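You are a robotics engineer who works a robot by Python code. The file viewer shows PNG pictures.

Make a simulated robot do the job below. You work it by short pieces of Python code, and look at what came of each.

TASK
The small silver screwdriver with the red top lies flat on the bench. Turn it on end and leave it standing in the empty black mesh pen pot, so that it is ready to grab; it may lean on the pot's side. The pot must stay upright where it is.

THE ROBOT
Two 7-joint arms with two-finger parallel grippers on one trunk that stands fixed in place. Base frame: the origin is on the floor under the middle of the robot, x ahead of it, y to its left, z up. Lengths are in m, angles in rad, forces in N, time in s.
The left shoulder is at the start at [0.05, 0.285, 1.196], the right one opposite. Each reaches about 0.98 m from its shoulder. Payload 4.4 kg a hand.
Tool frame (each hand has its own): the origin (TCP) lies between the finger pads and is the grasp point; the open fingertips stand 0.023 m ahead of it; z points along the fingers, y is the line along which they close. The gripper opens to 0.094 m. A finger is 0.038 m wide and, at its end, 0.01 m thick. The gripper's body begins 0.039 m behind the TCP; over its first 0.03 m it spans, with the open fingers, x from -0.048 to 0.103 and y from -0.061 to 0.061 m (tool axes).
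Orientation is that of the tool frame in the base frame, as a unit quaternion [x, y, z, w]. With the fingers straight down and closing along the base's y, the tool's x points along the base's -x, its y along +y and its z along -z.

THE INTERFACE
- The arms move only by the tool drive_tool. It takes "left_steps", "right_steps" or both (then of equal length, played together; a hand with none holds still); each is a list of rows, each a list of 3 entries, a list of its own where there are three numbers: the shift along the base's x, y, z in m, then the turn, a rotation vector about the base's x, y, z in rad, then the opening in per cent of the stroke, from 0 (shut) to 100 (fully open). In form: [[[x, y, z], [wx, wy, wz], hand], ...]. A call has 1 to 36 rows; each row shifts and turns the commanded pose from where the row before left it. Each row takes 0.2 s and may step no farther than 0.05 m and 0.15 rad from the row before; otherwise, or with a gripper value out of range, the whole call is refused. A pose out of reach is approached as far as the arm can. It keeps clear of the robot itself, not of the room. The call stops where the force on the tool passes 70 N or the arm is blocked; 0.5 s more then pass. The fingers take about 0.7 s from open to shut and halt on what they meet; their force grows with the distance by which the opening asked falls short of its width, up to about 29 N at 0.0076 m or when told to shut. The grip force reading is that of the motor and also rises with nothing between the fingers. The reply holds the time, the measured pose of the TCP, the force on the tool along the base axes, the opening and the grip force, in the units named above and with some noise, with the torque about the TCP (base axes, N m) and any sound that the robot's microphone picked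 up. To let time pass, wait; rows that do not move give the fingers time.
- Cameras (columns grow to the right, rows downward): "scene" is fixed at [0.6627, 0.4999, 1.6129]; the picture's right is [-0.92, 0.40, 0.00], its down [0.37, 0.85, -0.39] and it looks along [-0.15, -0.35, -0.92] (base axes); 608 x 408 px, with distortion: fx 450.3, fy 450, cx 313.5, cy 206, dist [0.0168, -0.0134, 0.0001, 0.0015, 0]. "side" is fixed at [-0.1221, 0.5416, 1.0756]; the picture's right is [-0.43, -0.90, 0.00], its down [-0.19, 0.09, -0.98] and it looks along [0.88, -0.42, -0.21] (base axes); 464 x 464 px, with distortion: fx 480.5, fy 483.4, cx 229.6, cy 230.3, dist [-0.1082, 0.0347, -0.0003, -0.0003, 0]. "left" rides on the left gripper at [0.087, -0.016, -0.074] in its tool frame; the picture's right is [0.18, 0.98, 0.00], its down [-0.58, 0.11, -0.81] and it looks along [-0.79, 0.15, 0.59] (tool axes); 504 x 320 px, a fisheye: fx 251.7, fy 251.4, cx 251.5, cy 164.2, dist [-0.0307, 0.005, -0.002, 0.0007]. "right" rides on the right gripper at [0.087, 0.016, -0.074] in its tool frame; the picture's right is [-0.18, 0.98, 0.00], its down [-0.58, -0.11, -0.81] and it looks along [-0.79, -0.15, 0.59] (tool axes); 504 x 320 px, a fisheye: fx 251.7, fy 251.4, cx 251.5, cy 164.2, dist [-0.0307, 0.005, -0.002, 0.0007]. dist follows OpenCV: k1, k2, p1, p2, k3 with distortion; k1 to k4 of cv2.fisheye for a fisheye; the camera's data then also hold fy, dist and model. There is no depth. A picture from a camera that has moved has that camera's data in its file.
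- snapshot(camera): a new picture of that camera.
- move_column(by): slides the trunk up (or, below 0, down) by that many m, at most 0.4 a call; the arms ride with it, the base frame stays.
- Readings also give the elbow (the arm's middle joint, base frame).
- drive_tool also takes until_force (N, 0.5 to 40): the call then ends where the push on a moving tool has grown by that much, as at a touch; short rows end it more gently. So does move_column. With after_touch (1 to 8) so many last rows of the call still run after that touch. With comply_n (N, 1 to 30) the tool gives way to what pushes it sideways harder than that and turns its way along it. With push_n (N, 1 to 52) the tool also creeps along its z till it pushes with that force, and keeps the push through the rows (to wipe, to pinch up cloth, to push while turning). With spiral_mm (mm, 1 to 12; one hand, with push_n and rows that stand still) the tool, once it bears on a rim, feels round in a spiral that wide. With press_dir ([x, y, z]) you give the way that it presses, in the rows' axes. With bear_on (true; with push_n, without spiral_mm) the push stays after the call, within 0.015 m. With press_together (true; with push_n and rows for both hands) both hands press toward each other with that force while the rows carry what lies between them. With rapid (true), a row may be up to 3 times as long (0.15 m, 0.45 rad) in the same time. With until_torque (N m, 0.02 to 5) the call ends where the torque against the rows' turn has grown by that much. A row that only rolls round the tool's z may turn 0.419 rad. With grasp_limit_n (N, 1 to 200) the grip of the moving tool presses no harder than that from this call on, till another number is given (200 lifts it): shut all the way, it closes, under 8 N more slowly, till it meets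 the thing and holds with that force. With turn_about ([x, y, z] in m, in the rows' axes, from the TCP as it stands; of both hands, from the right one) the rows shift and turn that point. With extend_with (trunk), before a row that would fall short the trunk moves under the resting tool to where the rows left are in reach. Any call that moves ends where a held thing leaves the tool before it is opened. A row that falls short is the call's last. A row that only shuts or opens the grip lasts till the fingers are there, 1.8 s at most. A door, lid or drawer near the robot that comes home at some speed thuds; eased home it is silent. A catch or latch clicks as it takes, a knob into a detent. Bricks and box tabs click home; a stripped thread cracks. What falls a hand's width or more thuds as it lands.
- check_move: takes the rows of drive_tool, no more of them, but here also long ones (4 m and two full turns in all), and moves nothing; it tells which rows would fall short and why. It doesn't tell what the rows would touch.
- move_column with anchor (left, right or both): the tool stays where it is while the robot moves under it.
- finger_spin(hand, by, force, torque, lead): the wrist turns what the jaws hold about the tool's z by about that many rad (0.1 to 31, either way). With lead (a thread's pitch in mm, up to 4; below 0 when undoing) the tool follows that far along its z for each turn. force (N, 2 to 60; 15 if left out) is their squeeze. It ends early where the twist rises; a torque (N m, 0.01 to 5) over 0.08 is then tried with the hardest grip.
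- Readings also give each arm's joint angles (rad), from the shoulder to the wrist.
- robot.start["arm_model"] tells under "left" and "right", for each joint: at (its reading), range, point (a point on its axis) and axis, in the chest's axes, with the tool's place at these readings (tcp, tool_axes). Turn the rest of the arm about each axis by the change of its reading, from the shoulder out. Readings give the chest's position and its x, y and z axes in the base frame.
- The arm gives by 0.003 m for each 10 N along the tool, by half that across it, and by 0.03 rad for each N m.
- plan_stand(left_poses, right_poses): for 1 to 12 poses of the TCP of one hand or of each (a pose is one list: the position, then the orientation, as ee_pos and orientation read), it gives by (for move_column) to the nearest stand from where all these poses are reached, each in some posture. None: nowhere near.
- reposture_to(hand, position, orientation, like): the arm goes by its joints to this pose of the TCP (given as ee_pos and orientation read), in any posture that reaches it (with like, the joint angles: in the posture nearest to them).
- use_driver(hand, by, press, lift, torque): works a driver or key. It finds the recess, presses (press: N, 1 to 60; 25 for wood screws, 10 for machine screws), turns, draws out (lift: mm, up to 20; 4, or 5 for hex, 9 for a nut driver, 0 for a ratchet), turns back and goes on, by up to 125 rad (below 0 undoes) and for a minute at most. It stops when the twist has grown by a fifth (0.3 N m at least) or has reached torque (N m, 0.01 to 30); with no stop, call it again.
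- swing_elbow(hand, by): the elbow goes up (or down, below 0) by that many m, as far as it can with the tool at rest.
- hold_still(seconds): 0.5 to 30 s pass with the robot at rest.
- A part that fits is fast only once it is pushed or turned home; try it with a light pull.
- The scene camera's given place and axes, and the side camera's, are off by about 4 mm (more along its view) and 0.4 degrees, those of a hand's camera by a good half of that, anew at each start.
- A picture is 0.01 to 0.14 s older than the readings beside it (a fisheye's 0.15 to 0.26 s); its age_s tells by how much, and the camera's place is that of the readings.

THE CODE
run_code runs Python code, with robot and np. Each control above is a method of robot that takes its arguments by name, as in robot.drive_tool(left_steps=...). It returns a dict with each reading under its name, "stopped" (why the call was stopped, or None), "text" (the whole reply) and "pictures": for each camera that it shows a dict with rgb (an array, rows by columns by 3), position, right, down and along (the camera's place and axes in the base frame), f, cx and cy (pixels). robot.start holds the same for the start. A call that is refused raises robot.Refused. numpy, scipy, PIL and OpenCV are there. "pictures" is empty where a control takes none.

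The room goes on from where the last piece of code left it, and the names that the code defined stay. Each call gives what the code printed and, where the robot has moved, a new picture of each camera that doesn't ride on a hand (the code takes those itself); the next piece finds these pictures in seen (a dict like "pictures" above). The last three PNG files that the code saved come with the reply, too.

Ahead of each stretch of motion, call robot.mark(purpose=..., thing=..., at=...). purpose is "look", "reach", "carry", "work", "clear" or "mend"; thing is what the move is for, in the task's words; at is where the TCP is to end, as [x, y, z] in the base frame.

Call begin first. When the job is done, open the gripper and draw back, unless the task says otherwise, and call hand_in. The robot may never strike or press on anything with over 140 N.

Request:
begin()

```text
The code runs in /workdir/runs/start0.
clock: 0.0
left_ee_pos: [0.3606, 0.4063, 1.0554]
left_orientation: [-0.001, 1.0, -0.001, 0.0]
left_force: [-0.3, 0.3, 0.6]
left_torque: [0.01, 0.01, -0.01]
left_grip_width: 0.094
left_finger_force: 0.0
left_joint angles: [0.374, 1.363, -0.216, 2.402, 1.56, -1.824, 0.89]
left_elbow: [0.1011, 0.6954, 1.117]
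right_ee_pos: [0.5434, -0.0241, 1.0441]
right_orientation: [0.0, 1.0, 0.0, 0.0]
right_force: [0.4, 0.4, 0.4]
right_torque: [0.01, 0.0, -0.01]
right_grip_width: 0.0938
right_finger_force: 0.2
right_joint angles: [1.333, 0.319, -1.262, 1.744, -1.759, 1.834, -1.777]
right_elbow: [0.4447, -0.3986, 1.1046]
trunk travel left (down, up): [-0.275, 0.288]
chest position: [0.0009, -0.0001, 1.1962]
chest axes: [[1.0, 0.0, 0.0], [0.0, 1.0, 0.0], [0.0, 0.0, 1.0]]
at 0 s; pictures: scene, side
```

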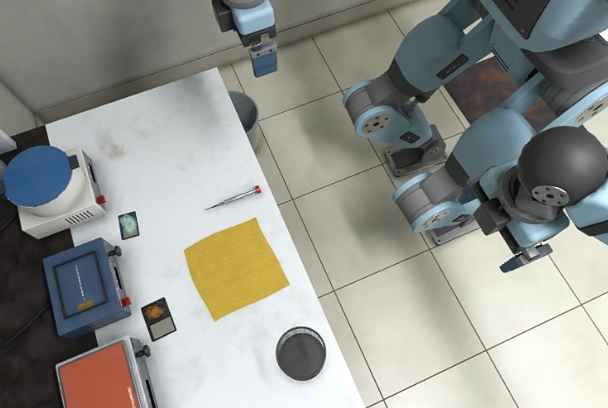

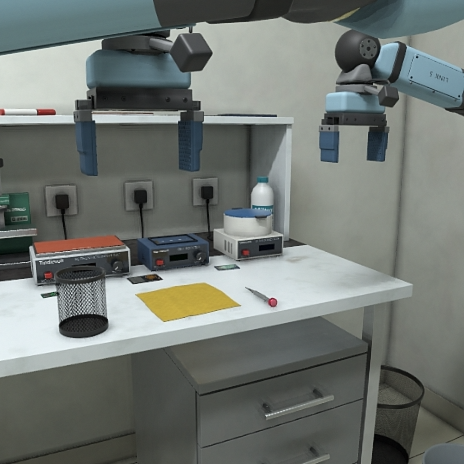

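```python
import numpy as np, cv2
from PIL import Image
st=robot.start
print(st.keys())
for k,v in st['pictures'].items():
    print(k,{a:b for a,b in v.items() if a!='rgb'})
print(st['arm_model'])
def crop(p,box,s,name):
    im=Image.fromarray(p['rgb']).crop(box); im=im.resize((im.width*s,im.height*s),Image.BICUBIC); im.save(name)
P=st['pictures']
crop(P['scene'],(190,165,290,235),10,'a.png')
crop(P['side'],(225,265,305,325),12,'b.png')
crop(P['side'],(35,250,135,350),9,'c.png')
```

```text
dict_keys(['stopped', 'text', 'clock', 'left_ee_pos', 'left_orientation', 'left_force', 'left_torque', 'left_grip_width', 'left_finger_force', 'left_joint angles', 'left_elbow', 'right_ee_pos', 'right_orientation', 'right_force', 'right_torque', 'right_grip_width', 'right_finger_force', 'right_joint angles', 'right_elbow', 'trunk travel left (down, up)', 'chest position', 'chest axes', 'pictures', 'arm_model'])
scene {'position': array([0.6627, 0.4999, 1.6129]), 'right': array([-0.9169,  0.3992,  0.    ]), 'down': array([ 0.3681,  0.8454, -0.3871]), 'along': array([-0.1545, -0.3549, -0.9221]), 'f': 450.3, 'cx': 313.5, 'cy': 206.0, 'fy': 450.0, 'dist': array([ 0.0168, -0.0134,  0.0001,  0.0015,  0.    ]), 'model': 'radial', 'age_s': 0.098}
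right {'position': array([ 0.4558, -0.0054,  1.1182]), 'right': array([ 0.1834,  0.983 , -0.0015]), 'down': array([ 0.5817, -0.1074,  0.8063]), 'along': array([ 0.7925, -0.1487, -0.5915]), 'f': 251.7, 'cx': 251.5, 'cy': 164.2, 'fy': 251.4, 'dist': array([-0.0307,  0.005 , -0.002 ,  0.0007]), 'model': 'fisheye', 'age_s': 0.224}
left {'position': array([0.2733, 0.3904, 1.13  ]), 'right': array([-1.827e-01,  9.831e-01,  1.000e-04]), 'down': array([0.5817, 0.1081, 0.8062]), 'along': array([ 0.7926,  0.1473, -0.5917]), 'f': 251.7, 'cx': 251.5, 'cy': 164.2, 'fy': 251.4, 'dist': array([-0.0307,  0.005 , -0.002 ,  0.0007]), 'model': 'fisheye', 'age_s': 0.188}
side {'position': array([-0.1221,  0.5416,  1.0756]), 'right': array([-0.4331, -0.9014,  0.    ]), 'down': array([-0.1872,  0.0899, -0.9782]), 'along': array([ 0.8817, -0.4236, -0.2076]), 'f': 480.5, 'cx': 229.6, 'cy': 230.3, 'fy': 483.4, 'dist': array([-0.1082,  0.0347, -0.0003, -0.0003,  0.    ]), 'model': 'radial', 'age_s': 0.091}
{'left': {'at': [0.37385, 1.36345, -0.21729, 2.40245, 1.55963, -1.82317, 0.89082], 'range': [[-1.15192, 2.96706], [-0.40143, 2.56563], [-2.56563, 2.56563], [0.03491, 2.51327], [-2.86234, 2.86234], [-2.00713, 2.00713], [-3.00197, 3.00197]], 'point': [[0.05, 0.2094, 0.0], [0.05, 0.285, 0.0], [0.0595, 0.4083, -0.0241], [0.1013, 0.6951, -0.0773], [0.1948, 0.6113, -0.0456], [0.3604, 0.4064, 0.0223], [0.3604, 0.4064, -0.0327]], 'axis': [[0.0, -1.0, 0.0], [0.9309, 0.0, 0.3652], [-0.0752, -0.9786, 0.1917], [0.1483, -0.201, -0.9683], [-0.6088, 0.7531, -0.2496], [-0.7777, -0.6287, -0.0001], [0.0, -0.0001, 1.0]], 'slides': [False, False, False, False, False, False, False], 'tcp': [0.3604, 0.4064, -0.1397], 'tool_axes': [[-1.0, 0.0001, 0.0], [0.0001, 1.0, 0.0001], [0.0, 0.0001, -1.0]]}, 'right': {'at': [1.33308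, 0.31852, -1.2617, 1.74376, -1.75999, 1.83434, -1.77657], 'range': [[-1.15192, 2.96706], [-0.40143, 2.56563], [-2.56563, 2.56563], [0.03491, 2.51327], [-2.86234, 2.86234], [-2.00713, 2.00713], [-3.00197, 3.00197]], 'point': [[0.05, -0.2094, 0.0], [0.05, -0.285, 0.0], [0.1663, -0.3245, -0.0282], [0.4449, -0.3984, -0.0894], [0.4896, -0.2805, -0.0597], [0.5432, -0.0235, 0.0111], [0.5433, -0.0235, -0.0439]], 'axis': [[0.0, -1.0, 0.0], [-0.2355, 0.0, -0.9719], [0.923, -0.3132, -0.2236], [0.1317, -0.2888, 0.9483], [0.1973, 0.9451, 0.2605], [-0.9789, 0.2044, 0.0], [0.0, 0.0, -1.0]], 'slides': [False, False, False, False, False, False, False], 'tcp': [0.5433, -0.0235, -0.1509], 'tool_axes': [[-1.0, 0.0001, 0.0], [0.0001, 1.0, 0.0], [0.0, 0.0, -1.0]]}}
at 0 s; pictures: a.png, b.png, c.png
```

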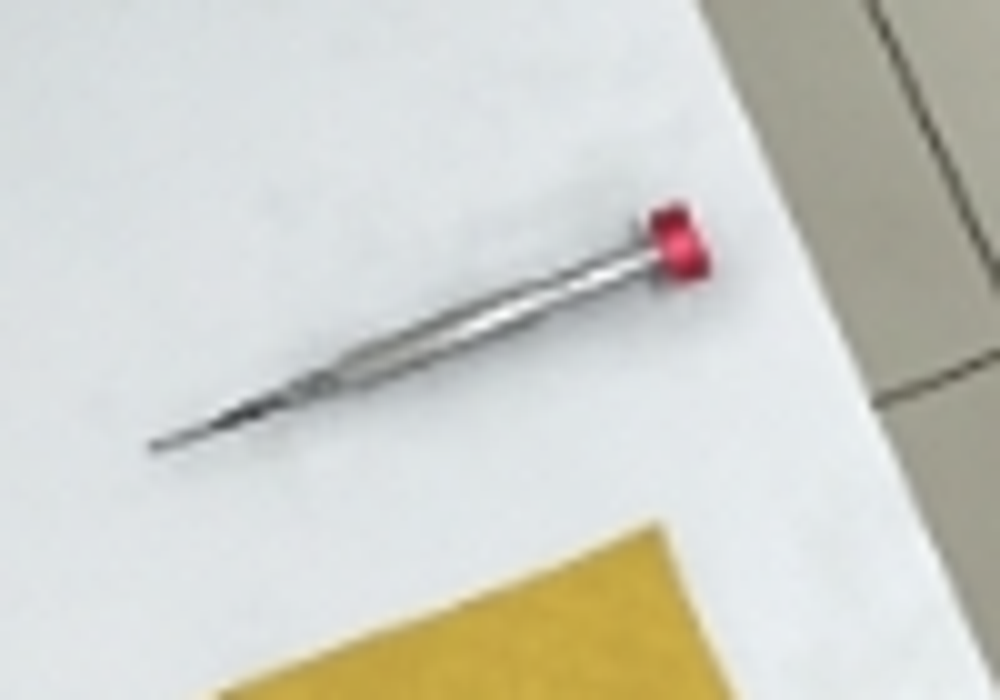

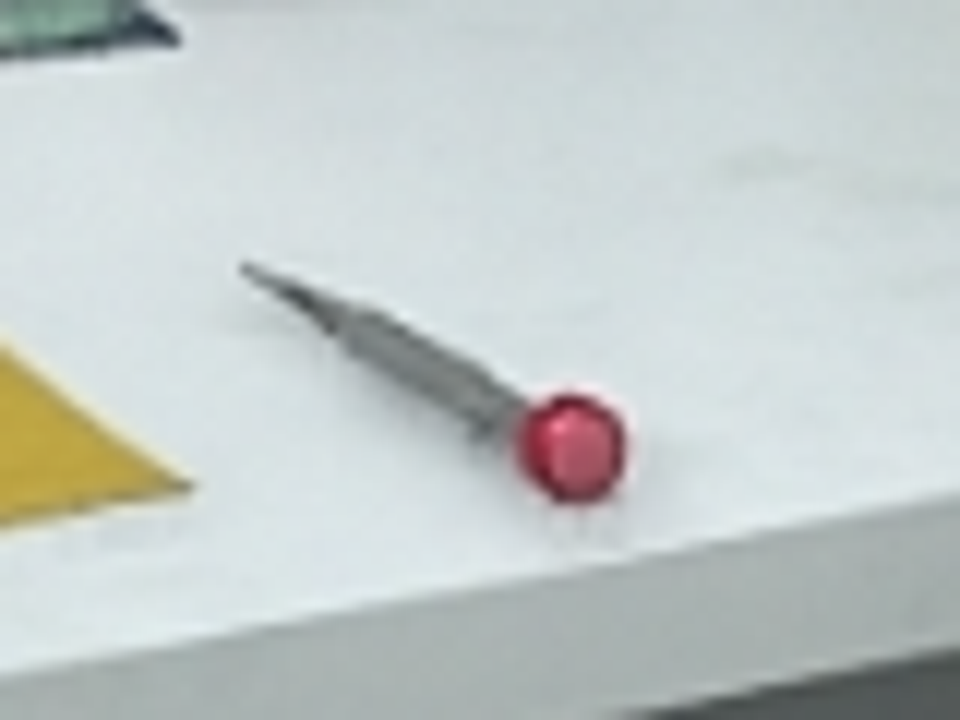

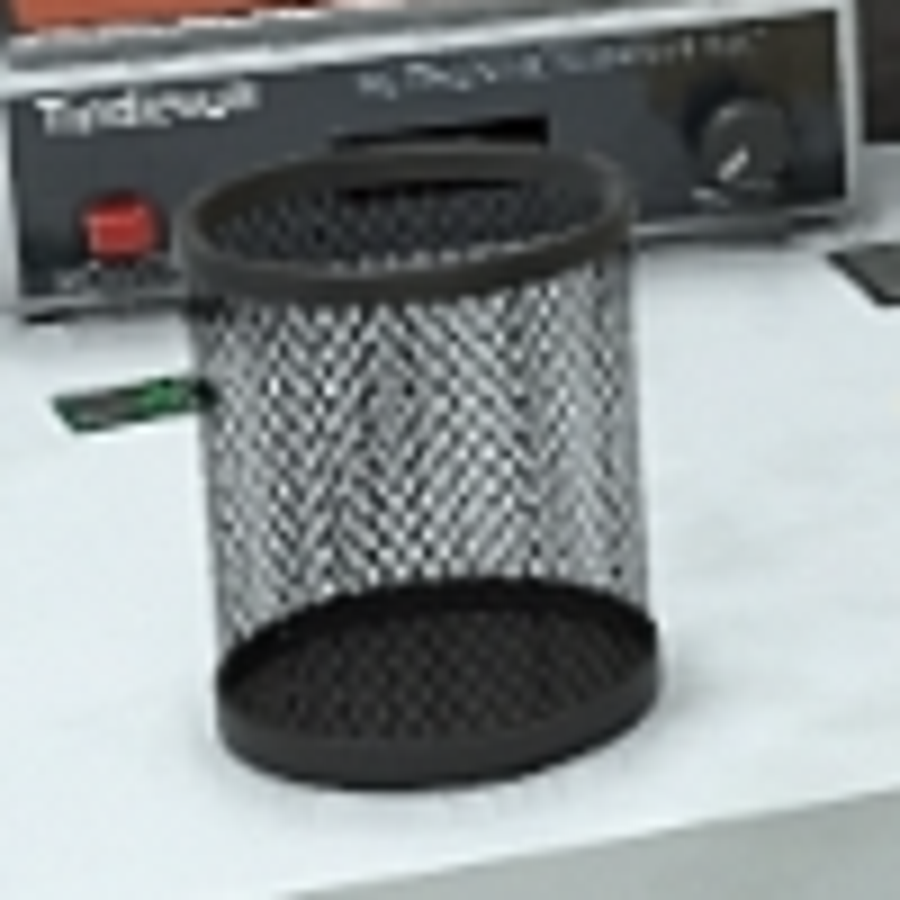

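```python
from scipy.spatial.transform import Rotation as R
from scipy.optimize import least_squares
def Kof(p): return np.array([[p['f'],0,p['cx']],[0,p['fy'],p['cy']],[0,0,1.]])
def Rof(p):
    M=np.array([p['right'],p['down'],p['along']]).T
    u,s,vt=np.linalg.svd(M); return u@vt
def ray(p,uv):
    a=np.array([[uv]],float)
    if p['model']=='fisheye': n=cv2.fisheye.undistortPoints(a,Kof(p),np.array(p['dist']))[0,0]
    else: n=cv2.undistortPoints(a,Kof(p),np.array(p['dist']))[0,0]
    d=Rof(p)@np.array([n[0],n[1],1]); return np.array(p['position']),d/np.linalg.norm(d)
def proj(p,X):
    X=np.atleast_2d(X); c=(X-p['position'])@Rof(p)
    if p['model']=='fisheye': return cv2.fisheye.projectPoints(c[None].copy(),np.zeros(3),np.zeros(3),Kof(p),np.array(p['dist']))[0][0]
    return cv2.projectPoints(c,np.zeros(3),np.zeros(3),Kof(p),np.array(p['dist']))[0][:,0]
def tri(*obs):
    A=np.zeros((3,3));b=np.zeros(3);rs=[]
    for p,uv in obs:
        o,d=ray(p,uv);M=np.eye(3)-np.outer(d,d);A+=M;b+=M@o;rs.append((o,M))
    X=np.linalg.solve(A,b);return X.round(4),[round(float(np.linalg.norm(M@(X-o))),4) for o,M in rs]
def onz(p,uv,z):
    o,d=ray(p,uv);return o+d*(z-o[2])/d[2]
def cp(box,s,xy): return (box[0]+xy[0]/s-.5,box[1]+xy[1]/s-.5)
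S,D=P['scene'],P['side']
a=lambda *xy:cp((190,165),10,xy); b=lambda *xy:cp((225,265),12,xy)
print('tip',tri((S,a(150,447)),(D,b(241,265))))
print('cap',tri((S,a(680,243)),(D,b(570,447))))
print('cloth',tri((S,a(660,520)),(D,b(195,487))))
print('corner',tri((S,(218,68)),(D,(412,285))))
print('cloth2',tri((S,(290,285)),(D,(163,321))))
crop(S,(260,310,340,395),11,'a.png')
crop(P['left'],(0,0,504,320),2,'b.png')
crop(P['right'],(0,0,504,320),2,'c.png')
```

```text
tip (array([0.7294, 0.0919, 0.7535]), [0.0056, 0.0056])
cap (array([0.6132, 0.0943, 0.7591]), [0.0053, 0.0053])
cloth (array([0.6385, 0.1477, 0.7524]), [0.005, 0.005])
corner (array([ 0.5871, -0.2438,  0.75  ]), [0.0054, 0.0054])
cloth2 (array([0.6269, 0.3058, 0.7521]), [0.0036, 0.0036])
at 0 s; pictures: a.png, b.png, c.png
```

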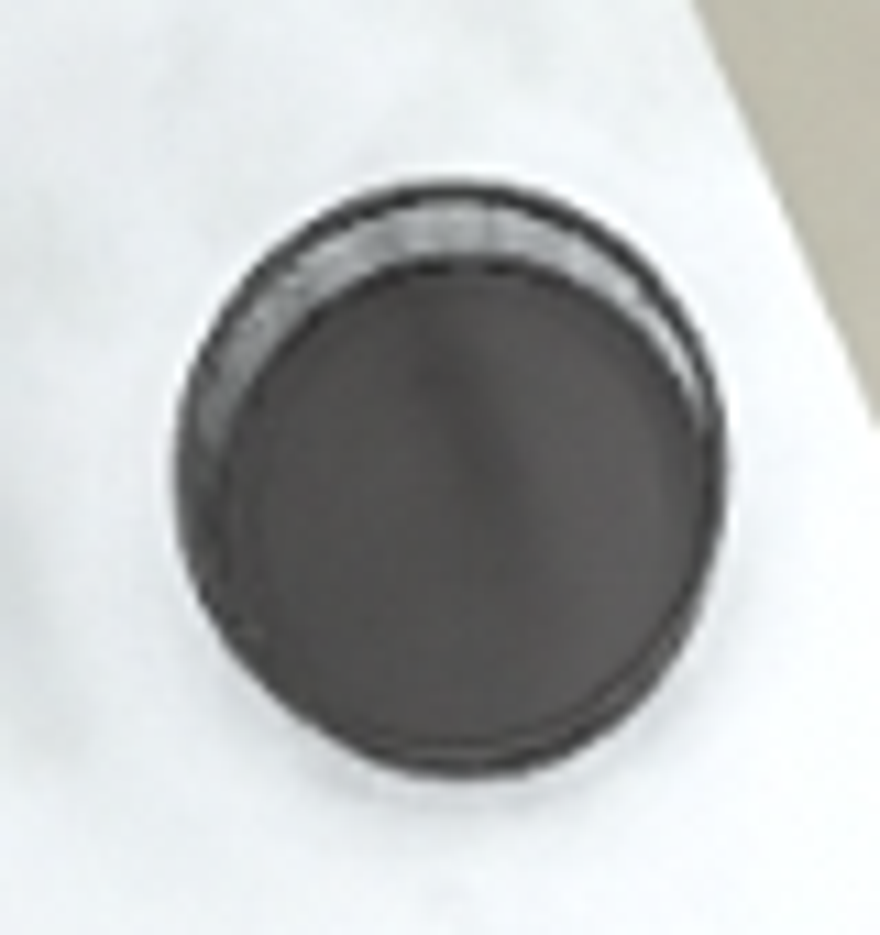

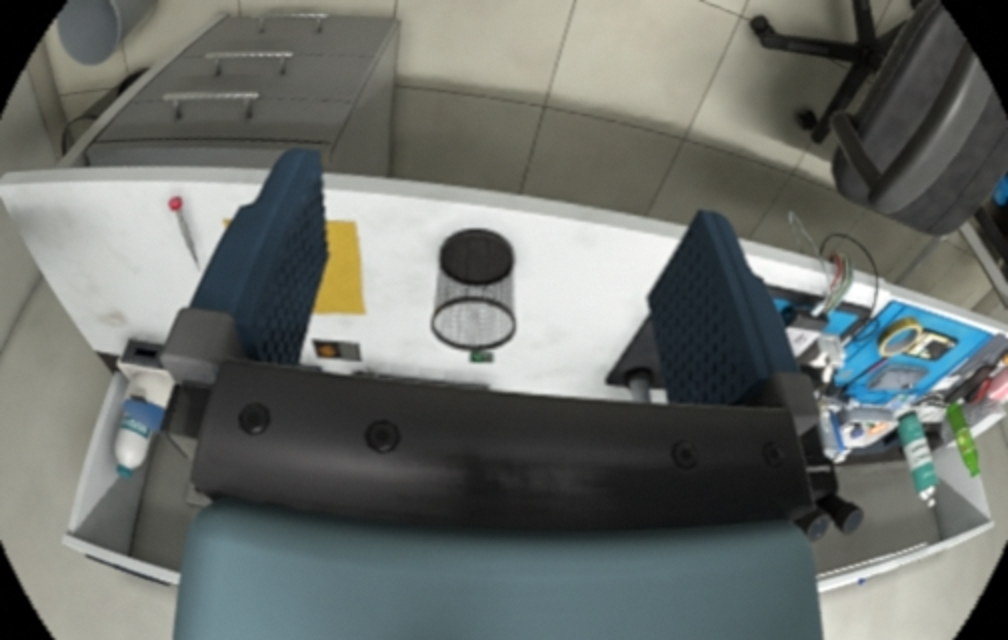

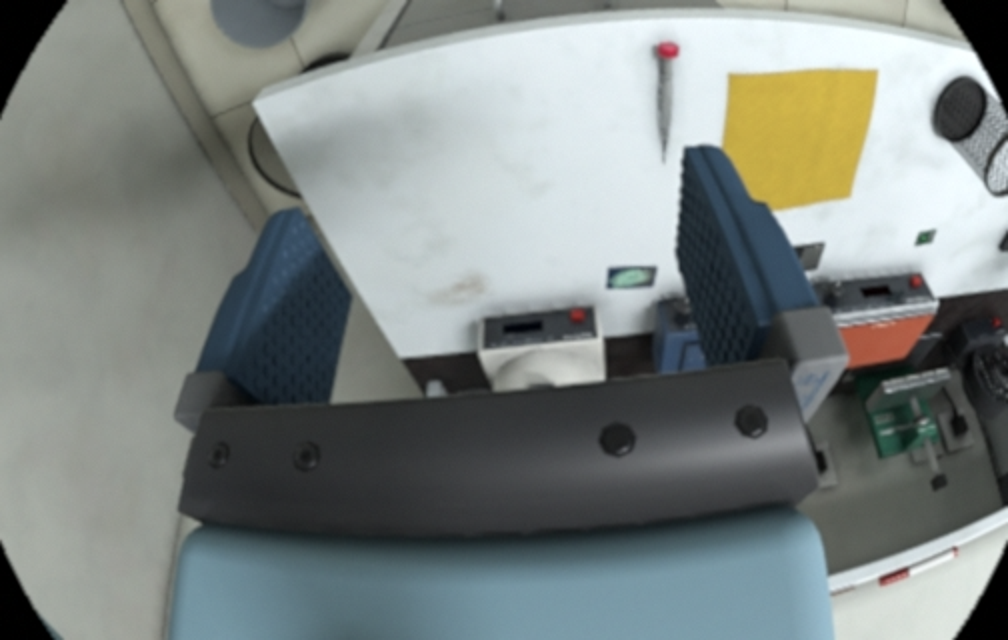

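```python
L,Rr=P['left'],P['right']
crop(Rr,(315,10,445,115),9,'a.png')
crop(L,(75,85,275,190),6,'b.png')
crop(S,(105,200,300,350),6,'c.png')
```

```text
at 0 s; pictures: a.png, b.png, c.png
```

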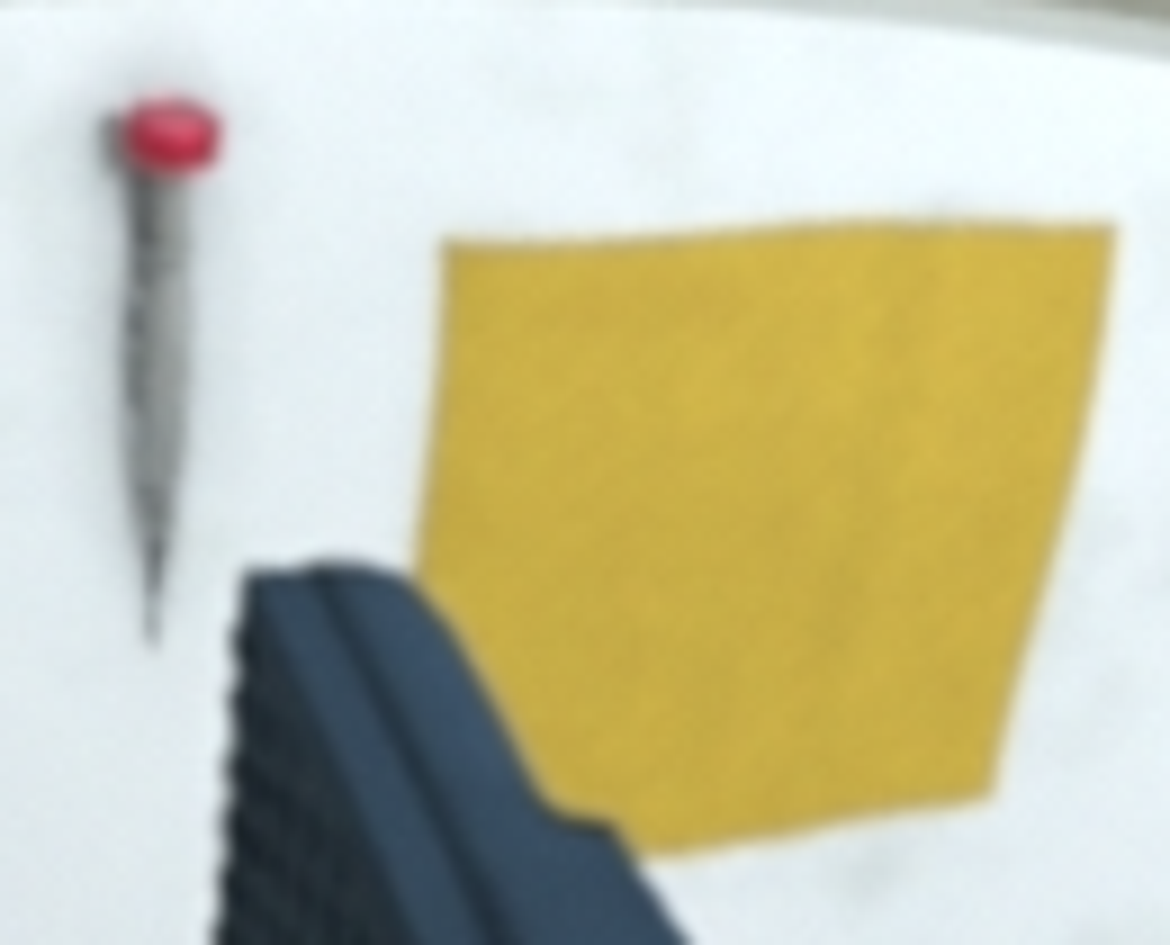

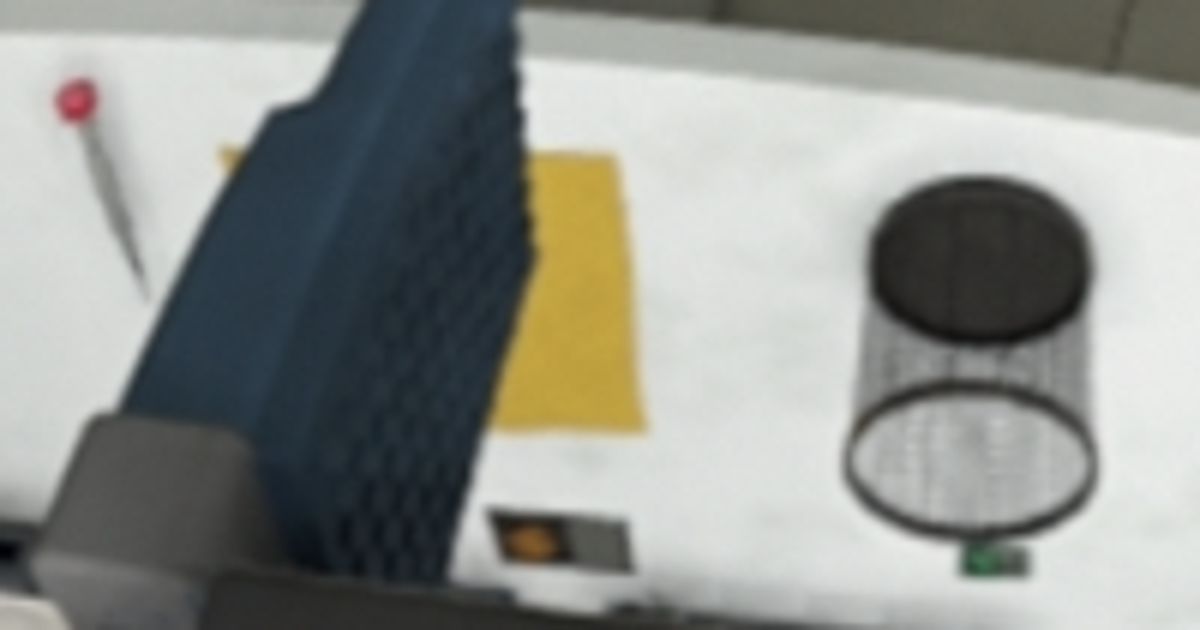

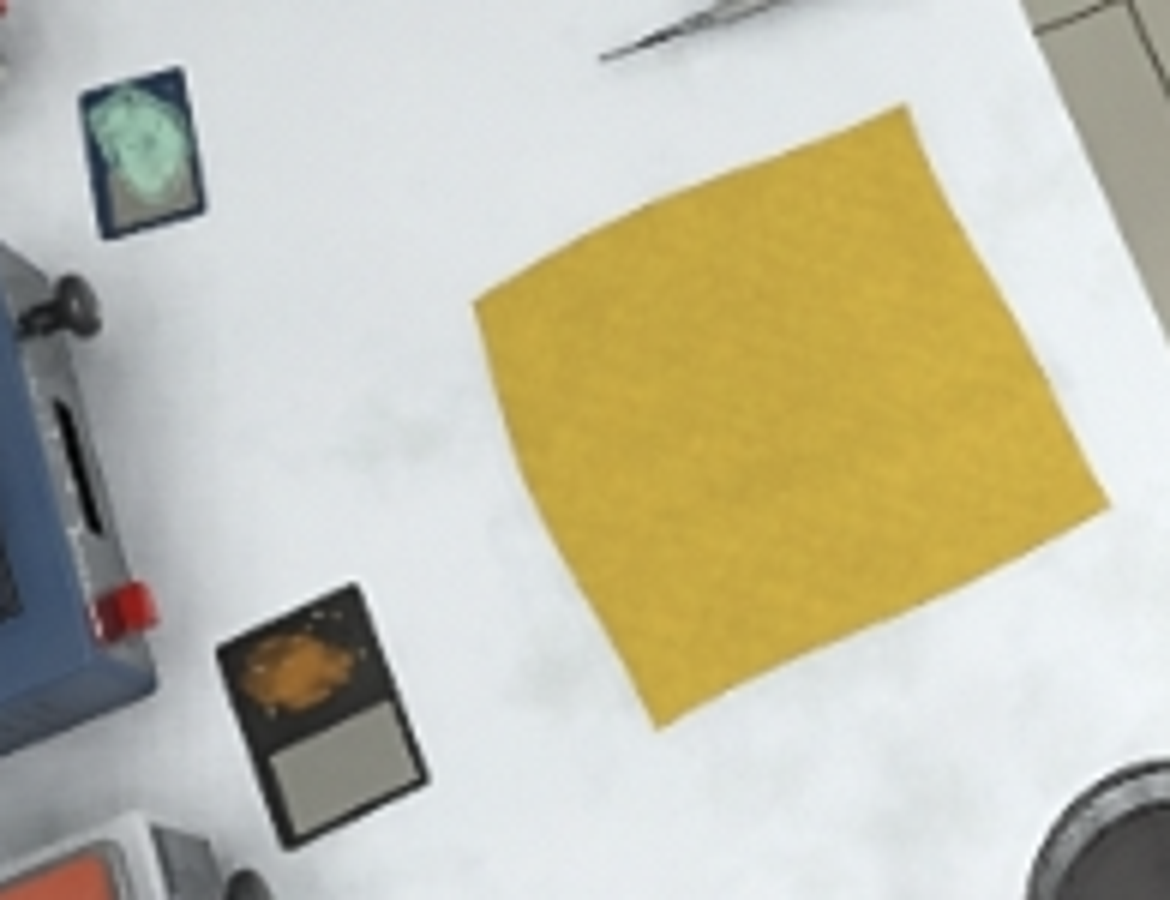

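```python
crop(D,(115,255,255,330),8,'a.png')
crop(Rr,(440,25,504,110),10,'b.png')
crop(L,(205,105,270,190),11,'c.png')
```

```text
at 0 s; pictures: a.png, b.png, c.png
```

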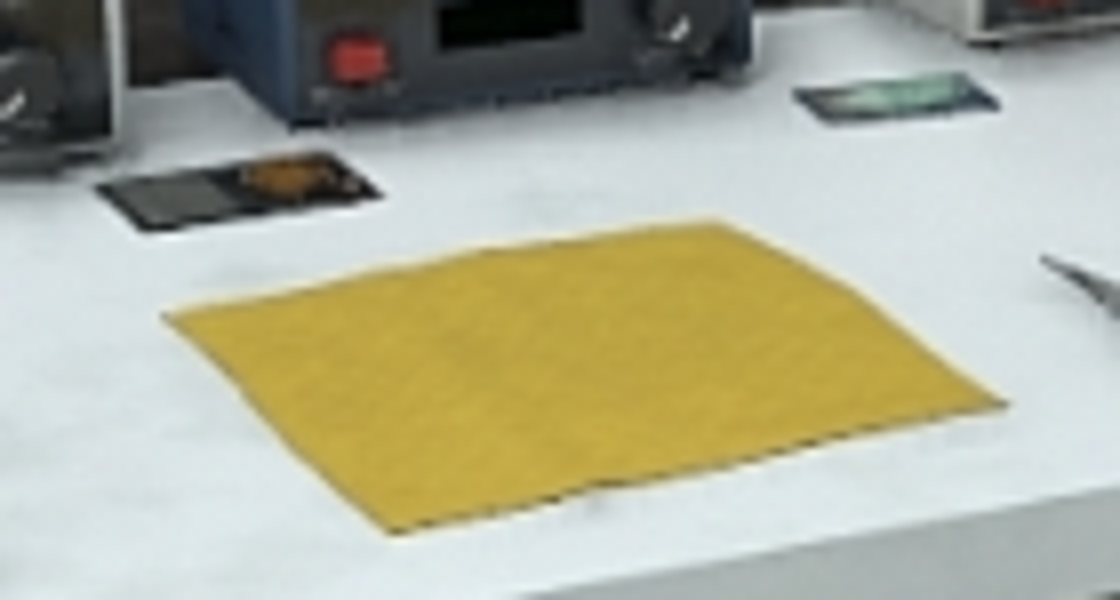

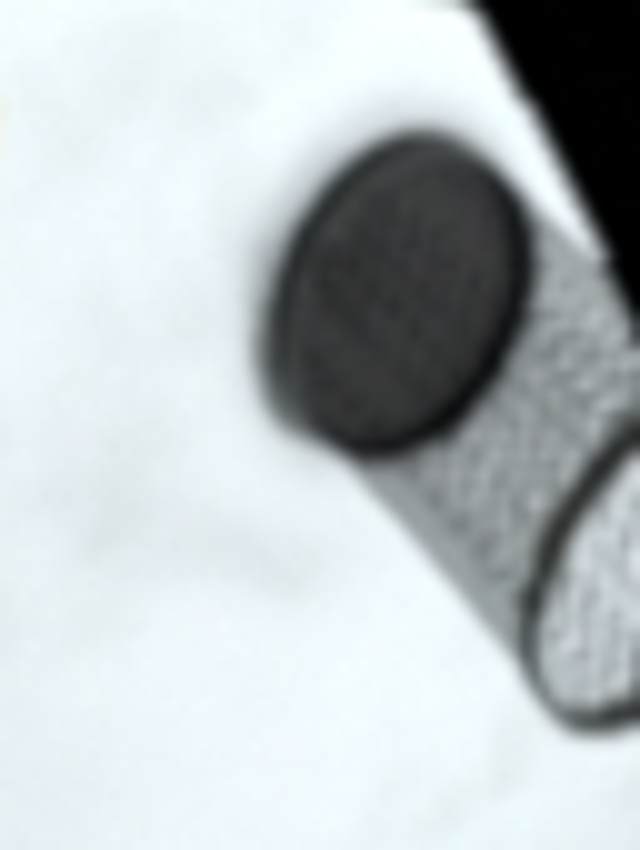

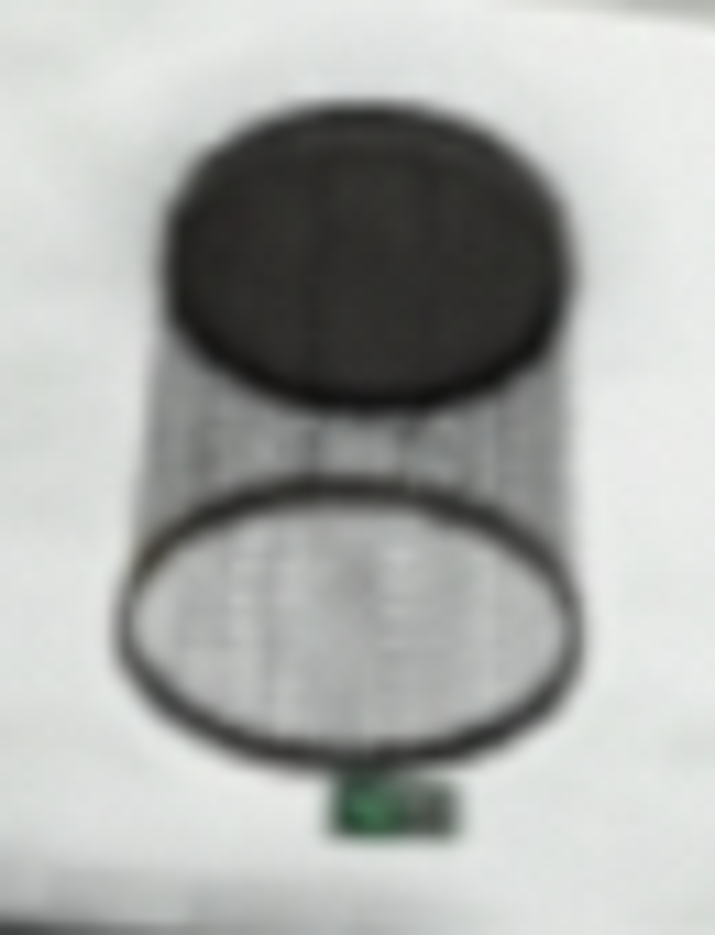

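```python
ra=lambda *xy:cp((315,10),9,xy); lb=lambda *xy:cp((75,85),6,xy); sc=lambda *xy:cp((105,200),6,xy); da=lambda *xy:cp((115,255),8,xy)
obs={
'tip':{'scene':a(148,447),'side':b(239,264),'right':ra(151,652),'left':lb(149,302)},
'cap':{'scene':a(680,243),'side':b(570,448),'right':ra(171,135),'left':lb(76,101)},
'c1':{'scene':sc(907,102),'side':da(1014,405),'right':ra(443,238),'left':lb(218,147)},
'c2':{'scene':sc(1112,505),'side':da(392,536),'right':ra(1118,224),'left':lb(617,154)},
'c3':{'scene':sc(659,731),'side':da(160,316),'right':ra(994,798),'left':lb(649,433)},
'c4':{'scene':sc(473,302),'side':da(716,219)},
'k1':{'scene':sc(358,581),'side':da(386,196),'left':lb(486,508)},
'k2':{'scene':sc(431,780),'side':da(143,233),'left':lb(628,518)},
'k3':{'scene':sc(286,852),'side':da(92,187),'left':lb(636,573)},
'k4':{'scene':sc(214,650),'side':da(330,150),'left':lb(502,565)},
'g1':{'scene':sc(183,66),'side':da(1003,108),'right':(607/2-.5,267/2-.5)},
'g2':{'scene':sc(207,212),'side':da(830,125),'right':(656/2-.5,265/2-.5)},
'corner':{'scene':(218,67.5),'side':(412,284.5),'right':(253/2-.5,102/2-.5)},
}
flat=['c1','c2','c3','c4','k1','k2','k3','k4','g1','g2','corner']
cams=['scene','side','left','right']
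def adj(p,v):
    q=dict(p);M=R.from_rotvec(v[3:]).as_matrix()@Rof(p)
    q['position']=p['position']+v[:3];q['right'],q['down'],q['along']=M.T;return q
names=list(obs)
X0=np.array([tri(*[(P[c],uv) for c,uv in obs[n].items()])[0] for n in names])
def res(v):
    r=[];C={c:adj(P[c],v[6*i:6*i+6]) for i,c in enumerate(cams)}
    X=v[25:].reshape(-1,3)
    for n,x in zip(names,X):
        for c,uv in obs[n].items(): r+=list((proj(C[c],x)[0]-uv)/0.5)
        if n in flat: r.append((x[2]-v[24]-(0.001 if n[0]=='c' and n!='corner' else 0))/0.001)
    for i,c in enumerate(cams):
        s=(0.004,0.006) if i<2 else (0.002,0.004)
        r+=list(v[6*i:6*i+3]/s[0])+list(v[6*i+3:6*i+6]/s[1])
    return np.array(r)
sol=least_squares(res,np.r_[np.zeros(24),.75,X0.ravel()],loss='soft_l1')
v=sol.x;print(np.sqrt(np.mean(sol.fun**2)),v[:24].reshape(4,6).round(4),v[24])
for n,x in zip(names,v[25:].reshape(-1,3)):print(n,x.round(4))
corr={c:v[6*i:6*i+6] for i,c in enumerate(cams)}
C={c:adj(P[c],corr[c]) for c in cams}
sp=lambda *xy:cp((260,310),11,xy); lc=lambda *xy:cp((205,105),11,xy); dc=lambda *xy:cp((35,250),9,xy); rb=lambda *xy:cp((440,25),10,xy)
print('rim',tri((C['scene'],sp(450,462)),(C['side'],dc(408,214)),(C['left'],lc(349,630))))
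print('base',tri((C['scene'],sp(468,520)),(C['side'],dc(438,685)),(C['left'],lc(368,260)),(C['right'],rb(397,295))))
for z in (.845,.85):
  print(np.linalg.norm(onz(C['scene'],sp(172,470),z)-onz(C['scene'],sp(731,460),z)),np.linalg.norm(onz(C['left'],lc(113,625),z)-onz(C['left'],lc(585,635),z)))
for q in [(708,235),(652,248),(560,297),(335,378),(270,405),(148,447)]: print(q,onz(C['scene'],a(*q),.757).round(4))
```

```text
0.3646901070009563 [[-0.0004  0.0009 -0.0015  0.001  -0.0015  0.0001]
 [-0.0009 -0.0016  0.0017 -0.0038  0.003  -0.0046]
 [-0.0003  0.0003  0.0006  0.0002 -0.0007  0.0016]
 [ 0.0006 -0.0001 -0.0007  0.0001 -0.0033 -0.0022]] 0.749435740509735
tip [0.7292 0.0885 0.7517]
cap [0.6123 0.0911 0.7572]
c1 [0.6375 0.1448 0.7507]
c2 [0.6263 0.3017 0.7503]
c3 [0.783  0.3108 0.7506]
c4 [0.7949 0.1537 0.7507]
k1 [0.8561 0.2276 0.7496]
k2 [0.8526 0.2967 0.7494]
k3 [0.8996 0.2991 0.7492]
k4 [0.9038 0.2299 0.7497]
g1 [0.8615 0.0317 0.7492]
g2 [0.8675 0.0865 0.749 ]
corner [ 0.5864 -0.2489  0.7495]
rim (array([0.6566, 0.4329, 0.844 ]), [0.0003, 0.0008, 0.0009])
base (array([0.6574, 0.4335, 0.7522]), [0.0009, 0.0007, 0.0003, 0.0007])
0.08246465488597582 0.08175435827018761
0.08192668862867217 0.0803231584418531
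(708, 235) [0.6063 0.0911 0.757 ]
(652, 248) [0.6181 0.0892 0.757 ]
(560, 297) [0.6396 0.0921 0.757 ]
(335, 378) [0.6885 0.0907 0.757 ]
(270, 405) [0.7028 0.0911 0.757 ]
(148, 447) [0.7287 0.09   0.757 ]
at 0 s; pictures: none, as the robot has not moved
```

```python
def pose(r,h='left'): return np.array(r[h+'_ee_pos']),R.from_quat(r[h+'_orientation'])
p0,R0=pose(st)
def onplane(p,uv,pt,n):
    o,d=ray(p,uv);return o+d*((pt-o)@n)/(d@n)
for nm,uv,s in [('L near corner',(321/2,151/2),-1),('L far corner',(328/2,255/2),-1),('R near',(698/2,213/2),1),('R far',(648/2,299/2),1)]:
    X=onplane(L,(uv[0]-.5,uv[1]-.5),p0+R0.apply([0,s*.047,0]),R0.apply([0,1,0]));print(nm,R0.inv().apply(X-p0).round(4))
crop(L,(90,65,180,190),8,'a.png'); crop(D,(60,20,225,185),6,'b.png')
Rdown=R.from_quat([0,1,0,0])
def tilt(deg,yaw=0): return R.from_euler('z',yaw,degrees=True)*R.from_euler('y',-deg,degrees=True)*Rdown
print(tilt(50).as_matrix().round(3))
def seg(pa,Ra,pb,Rb,g): return [list(map(float,pb-pa)),list(map(float,(Rb*Ra.inv()).as_rotvec())),g]
for th in (45,50,55):
    pre=np.array([.61,.091,.83]);gr=np.array([.64,.091,.781]);up=np.array([.62,.12,.88]);ov=np.array([.655,.433,.98]);dn=np.array([.655,.433,.845])
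    Rg=tilt(th);Rp=tilt(th-75)
    rows=[seg(p0,R0,pre,Rg,35),seg(pre,Rg,gr,Rg,35),seg(gr,Rg,up,Rg,35),seg(up,Rg,ov,Rp,35),seg(ov,Rp,dn,Rp,35)]
    print(th,robot.check_move(left_steps=rows)['text'])
```

```text
L near corner [ 0.0189 -0.047   0.023 ]
L far corner [-0.0155 -0.047   0.0215]
R near [0.0195 0.047  0.0194]
R far [-0.0153  0.047   0.019 ]
[[-0.643  0.     0.766]
 [ 0.     1.     0.   ]
 [-0.766  0.    -0.643]]
45 every row is in reach
50 every row is in reach
55 every row is in reach
at 0 s; pictures: scene, side, a.png, b.png
```

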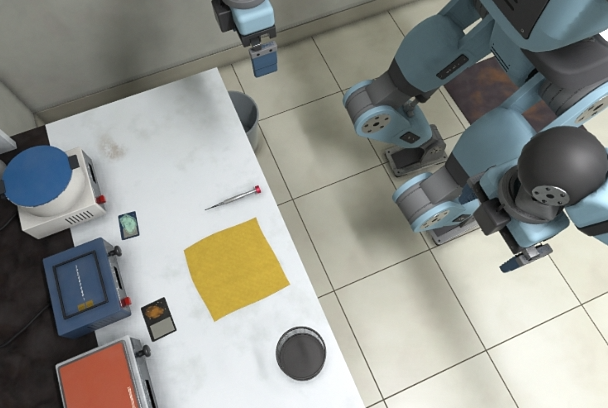

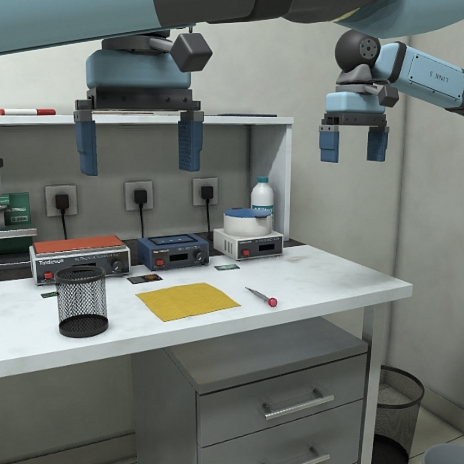

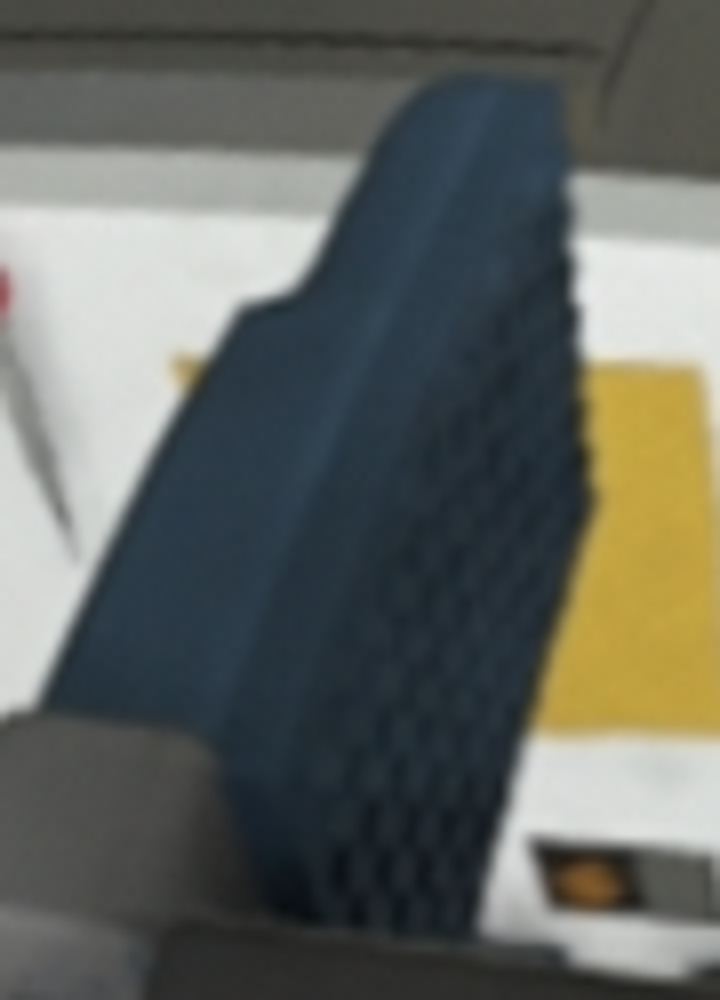

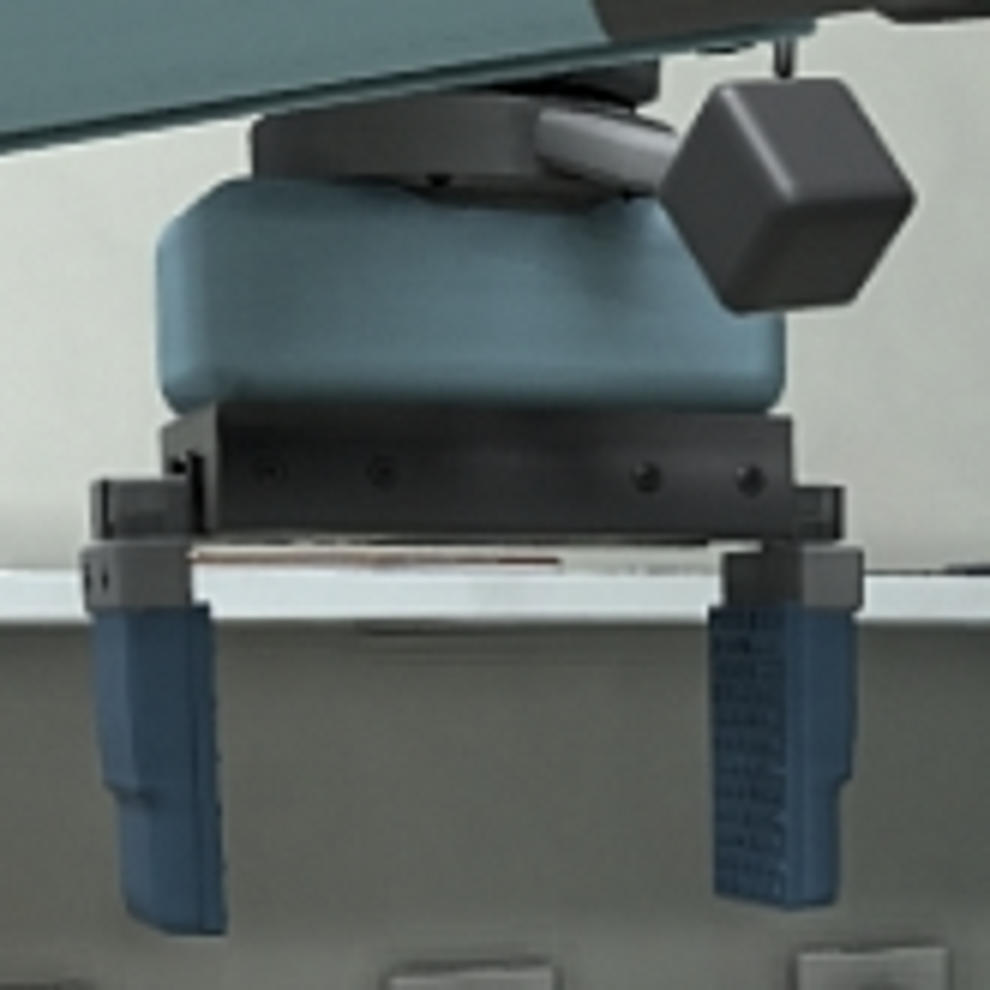

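```python
from scipy.spatial.transform import Slerp
def ease(n): 
    t=np.arange(n+1)/n; return (1-np.cos(np.pi*t))/2
def rows_from(ps,Rs,gs):
    out=[seg(ps[i],Rs[i],ps[i+1],Rs[i+1],float(gs[i+1])) for i in range(len(ps)-1)]
    print('rows',len(out),'max step',max(np.linalg.norm(r[0]) for r in out),max(np.linalg.norm(r[1]) for r in out));return out
def line(pa,Ra,pb,Rb,ga,gb,n):
    e=ease(n);sl=Slerp([0,1],R.concatenate([Ra,Rb]))
    return rows_from([pa+(pb-pa)*t for t in e],[sl(t) for t in e],[ga+(gb-ga)*t for t in e])
print('edge',[onz(C['scene'],a(*q),.7495).round(4) for q in [(695,0),(872,403)]])
Rg=tilt(50,-0.7);pre=np.array([.622,.091,.822])
rows=line(p0,R0,pre,Rg,100,36,16)
print(robot.check_move(left_steps=rows)['text'])
robot.mark(purpose='reach',thing='small silver screwdriver with the red top',at=pre.tolist())
r=robot.drive_tool(left_steps=rows);print(r['text'])
s1=robot.snapshot(camera='left');L1=s1['pictures']['left'];crop(L1,(0,0,504,320),2,'a.png')
```

```text
edge [array([0.5884, 0.034 , 0.7495]), array([0.5883, 0.1371, 0.7495])]
rows 16 max step 0.04598295961326267 0.08513379914556696
every row is in reach
clock: 4.0
left_ee_pos: [0.6209, 0.0898, 0.823]
left_orientation: [0.004, 0.905, 0.0, 0.425]
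left_force: [-0.1, -0.5, -0.8]
left_torque: [-0.01, 0.03, 0.02]
left_grip_width: 0.0341
left_finger_force: 0.1
left_joint angles: [0.649, 0.408, -1.087, 1.754, -0.017, -1.286, 1.127]
left_elbow: [0.2949, 0.4349, 0.8875]
right_ee_pos: [0.5434, -0.0241, 1.0441]
right_orientation: [0.0, 1.0, 0.0, 0.0]
right_force: [0.4, 0.1, 0.2]
right_torque: [0.01, -0.02, 0.02]
right_grip_width: 0.0938
right_finger_force: 0.1
right_joint angles: [1.333, 0.318, -1.262, 1.744, -1.759, 1.834, -1.777]
right_elbow: [0.4447, -0.3986, 1.1046]
left joints allow a turn about the tool's z of: [5.411, -1.745]
trunk travel left (down, up): [-0.275, 0.288]
chest position: [0.0004, 0.0002, 1.1944]
chest axes: [[1.0, 0.0, 0.0], [0.0, 1.0, 0.0], [0.0, 0.0, 1.0]]
at 4 s; pictures: scene, side, a.png
```

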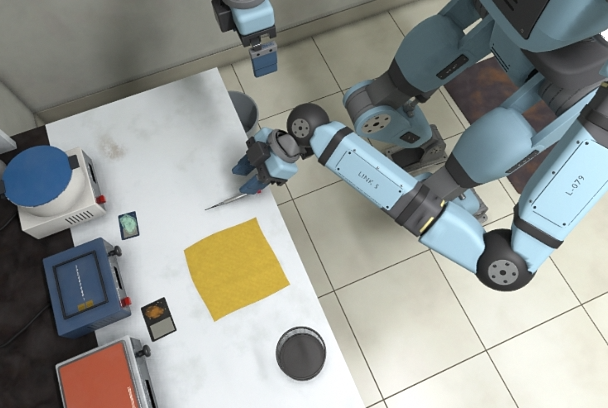

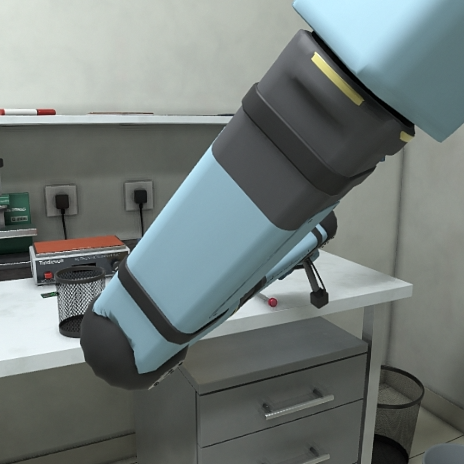

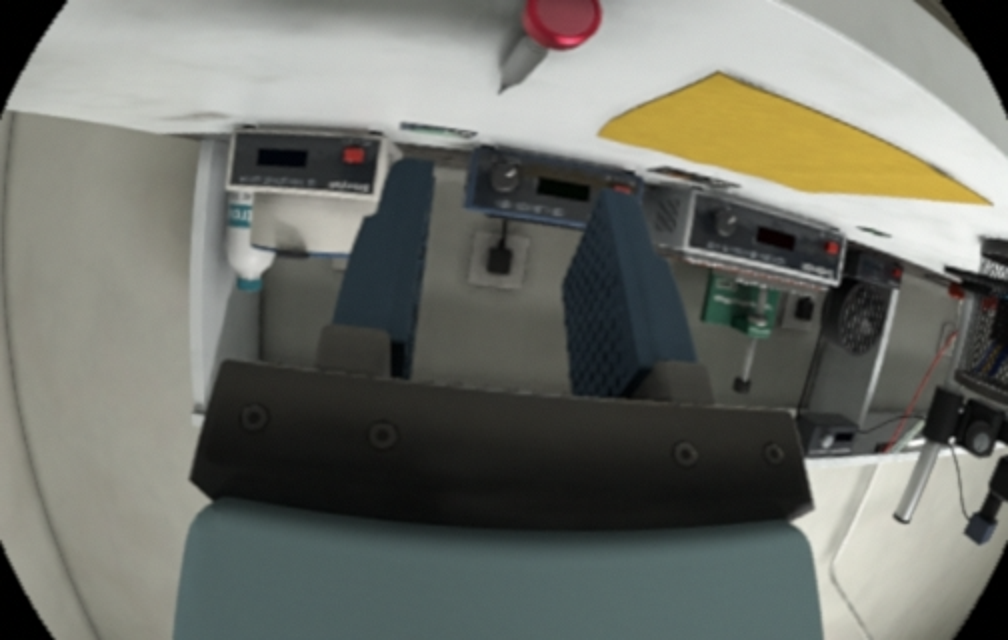

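```python
crop(L1,(230,0,320,60),12,'a.png')
L1c=adj(L1,corr['left'])
Xs=dict(zip(names,v[25:].reshape(-1,3)))
for n in ['tip','cap','c1','c4','c2','c3']: print(n,proj(L1,Xs[n])[0].round(1),proj(L1c,Xs[n])[0].round(1))
for nm,uv in [('tip',(499/2-.5,93/2-.5)),('cap',(563/2-.5,14/2-.5)),('c1',(719/2-.5,71/2-.5)),('c4',(598/2-.5,133/2-.5)),('c2',(994/2-.5,203/2-.5))]:
    print(nm,uv,tri((L1,uv),*[(C[c],u) for c,u in obs[nm].items()]))
print(tri((L1,(563/2-.5,14/2-.5)),(C['scene'],a(703,237))))
print('cap dia',np.linalg.norm(onplane(L1,(523/2,12/2),np.array([.608,0,0]),np.array([1.,0,0]))-onplane(L1,(602/2,16/2),np.array([.608,0,0]),np.array([1.,0,0]))))
```

```text
tip [248.2  45.7] [247.6  44.9]
cap [278.5   2.9] [277.6   1.6]
c1 [359.   33.5] [358.1  32.3]
c4 [297.9  67. ] [297.3  66.3]
c2 [497.5 100.4] [496.9  99.5]
c3 [405.6  95.5] [405.1  94.8]
tip (249.0, 46.0) (array([0.729 , 0.0887, 0.7519]), [0.0005, 0.001, 0.0007, 0.0, 0.0003])
cap (281.0, 6.5) (array([0.6121, 0.0916, 0.758 ]), [0.0012, 0.0007, 0.0006, 0.0007, 0.0004])
c1 (359.0, 35.0) (array([0.6374, 0.1449, 0.7512]), [0.0005, 0.0003, 0.0008, 0.0002, 0.0006])
c4 (298.5, 66.0) (array([0.7948, 0.1539, 0.7503]), [0.001, 0.0002, 0.0009])
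c2 (496.5, 101.0) (array([0.6265, 0.3016, 0.7504]), [0.001, 0.0003, 0.0007, 0.0004, 0.0003])
(array([0.6078, 0.0922, 0.7605]), [0.0006, 0.0006])
cap dia 0.01685998193958091
at 4 s; pictures: a.png
```

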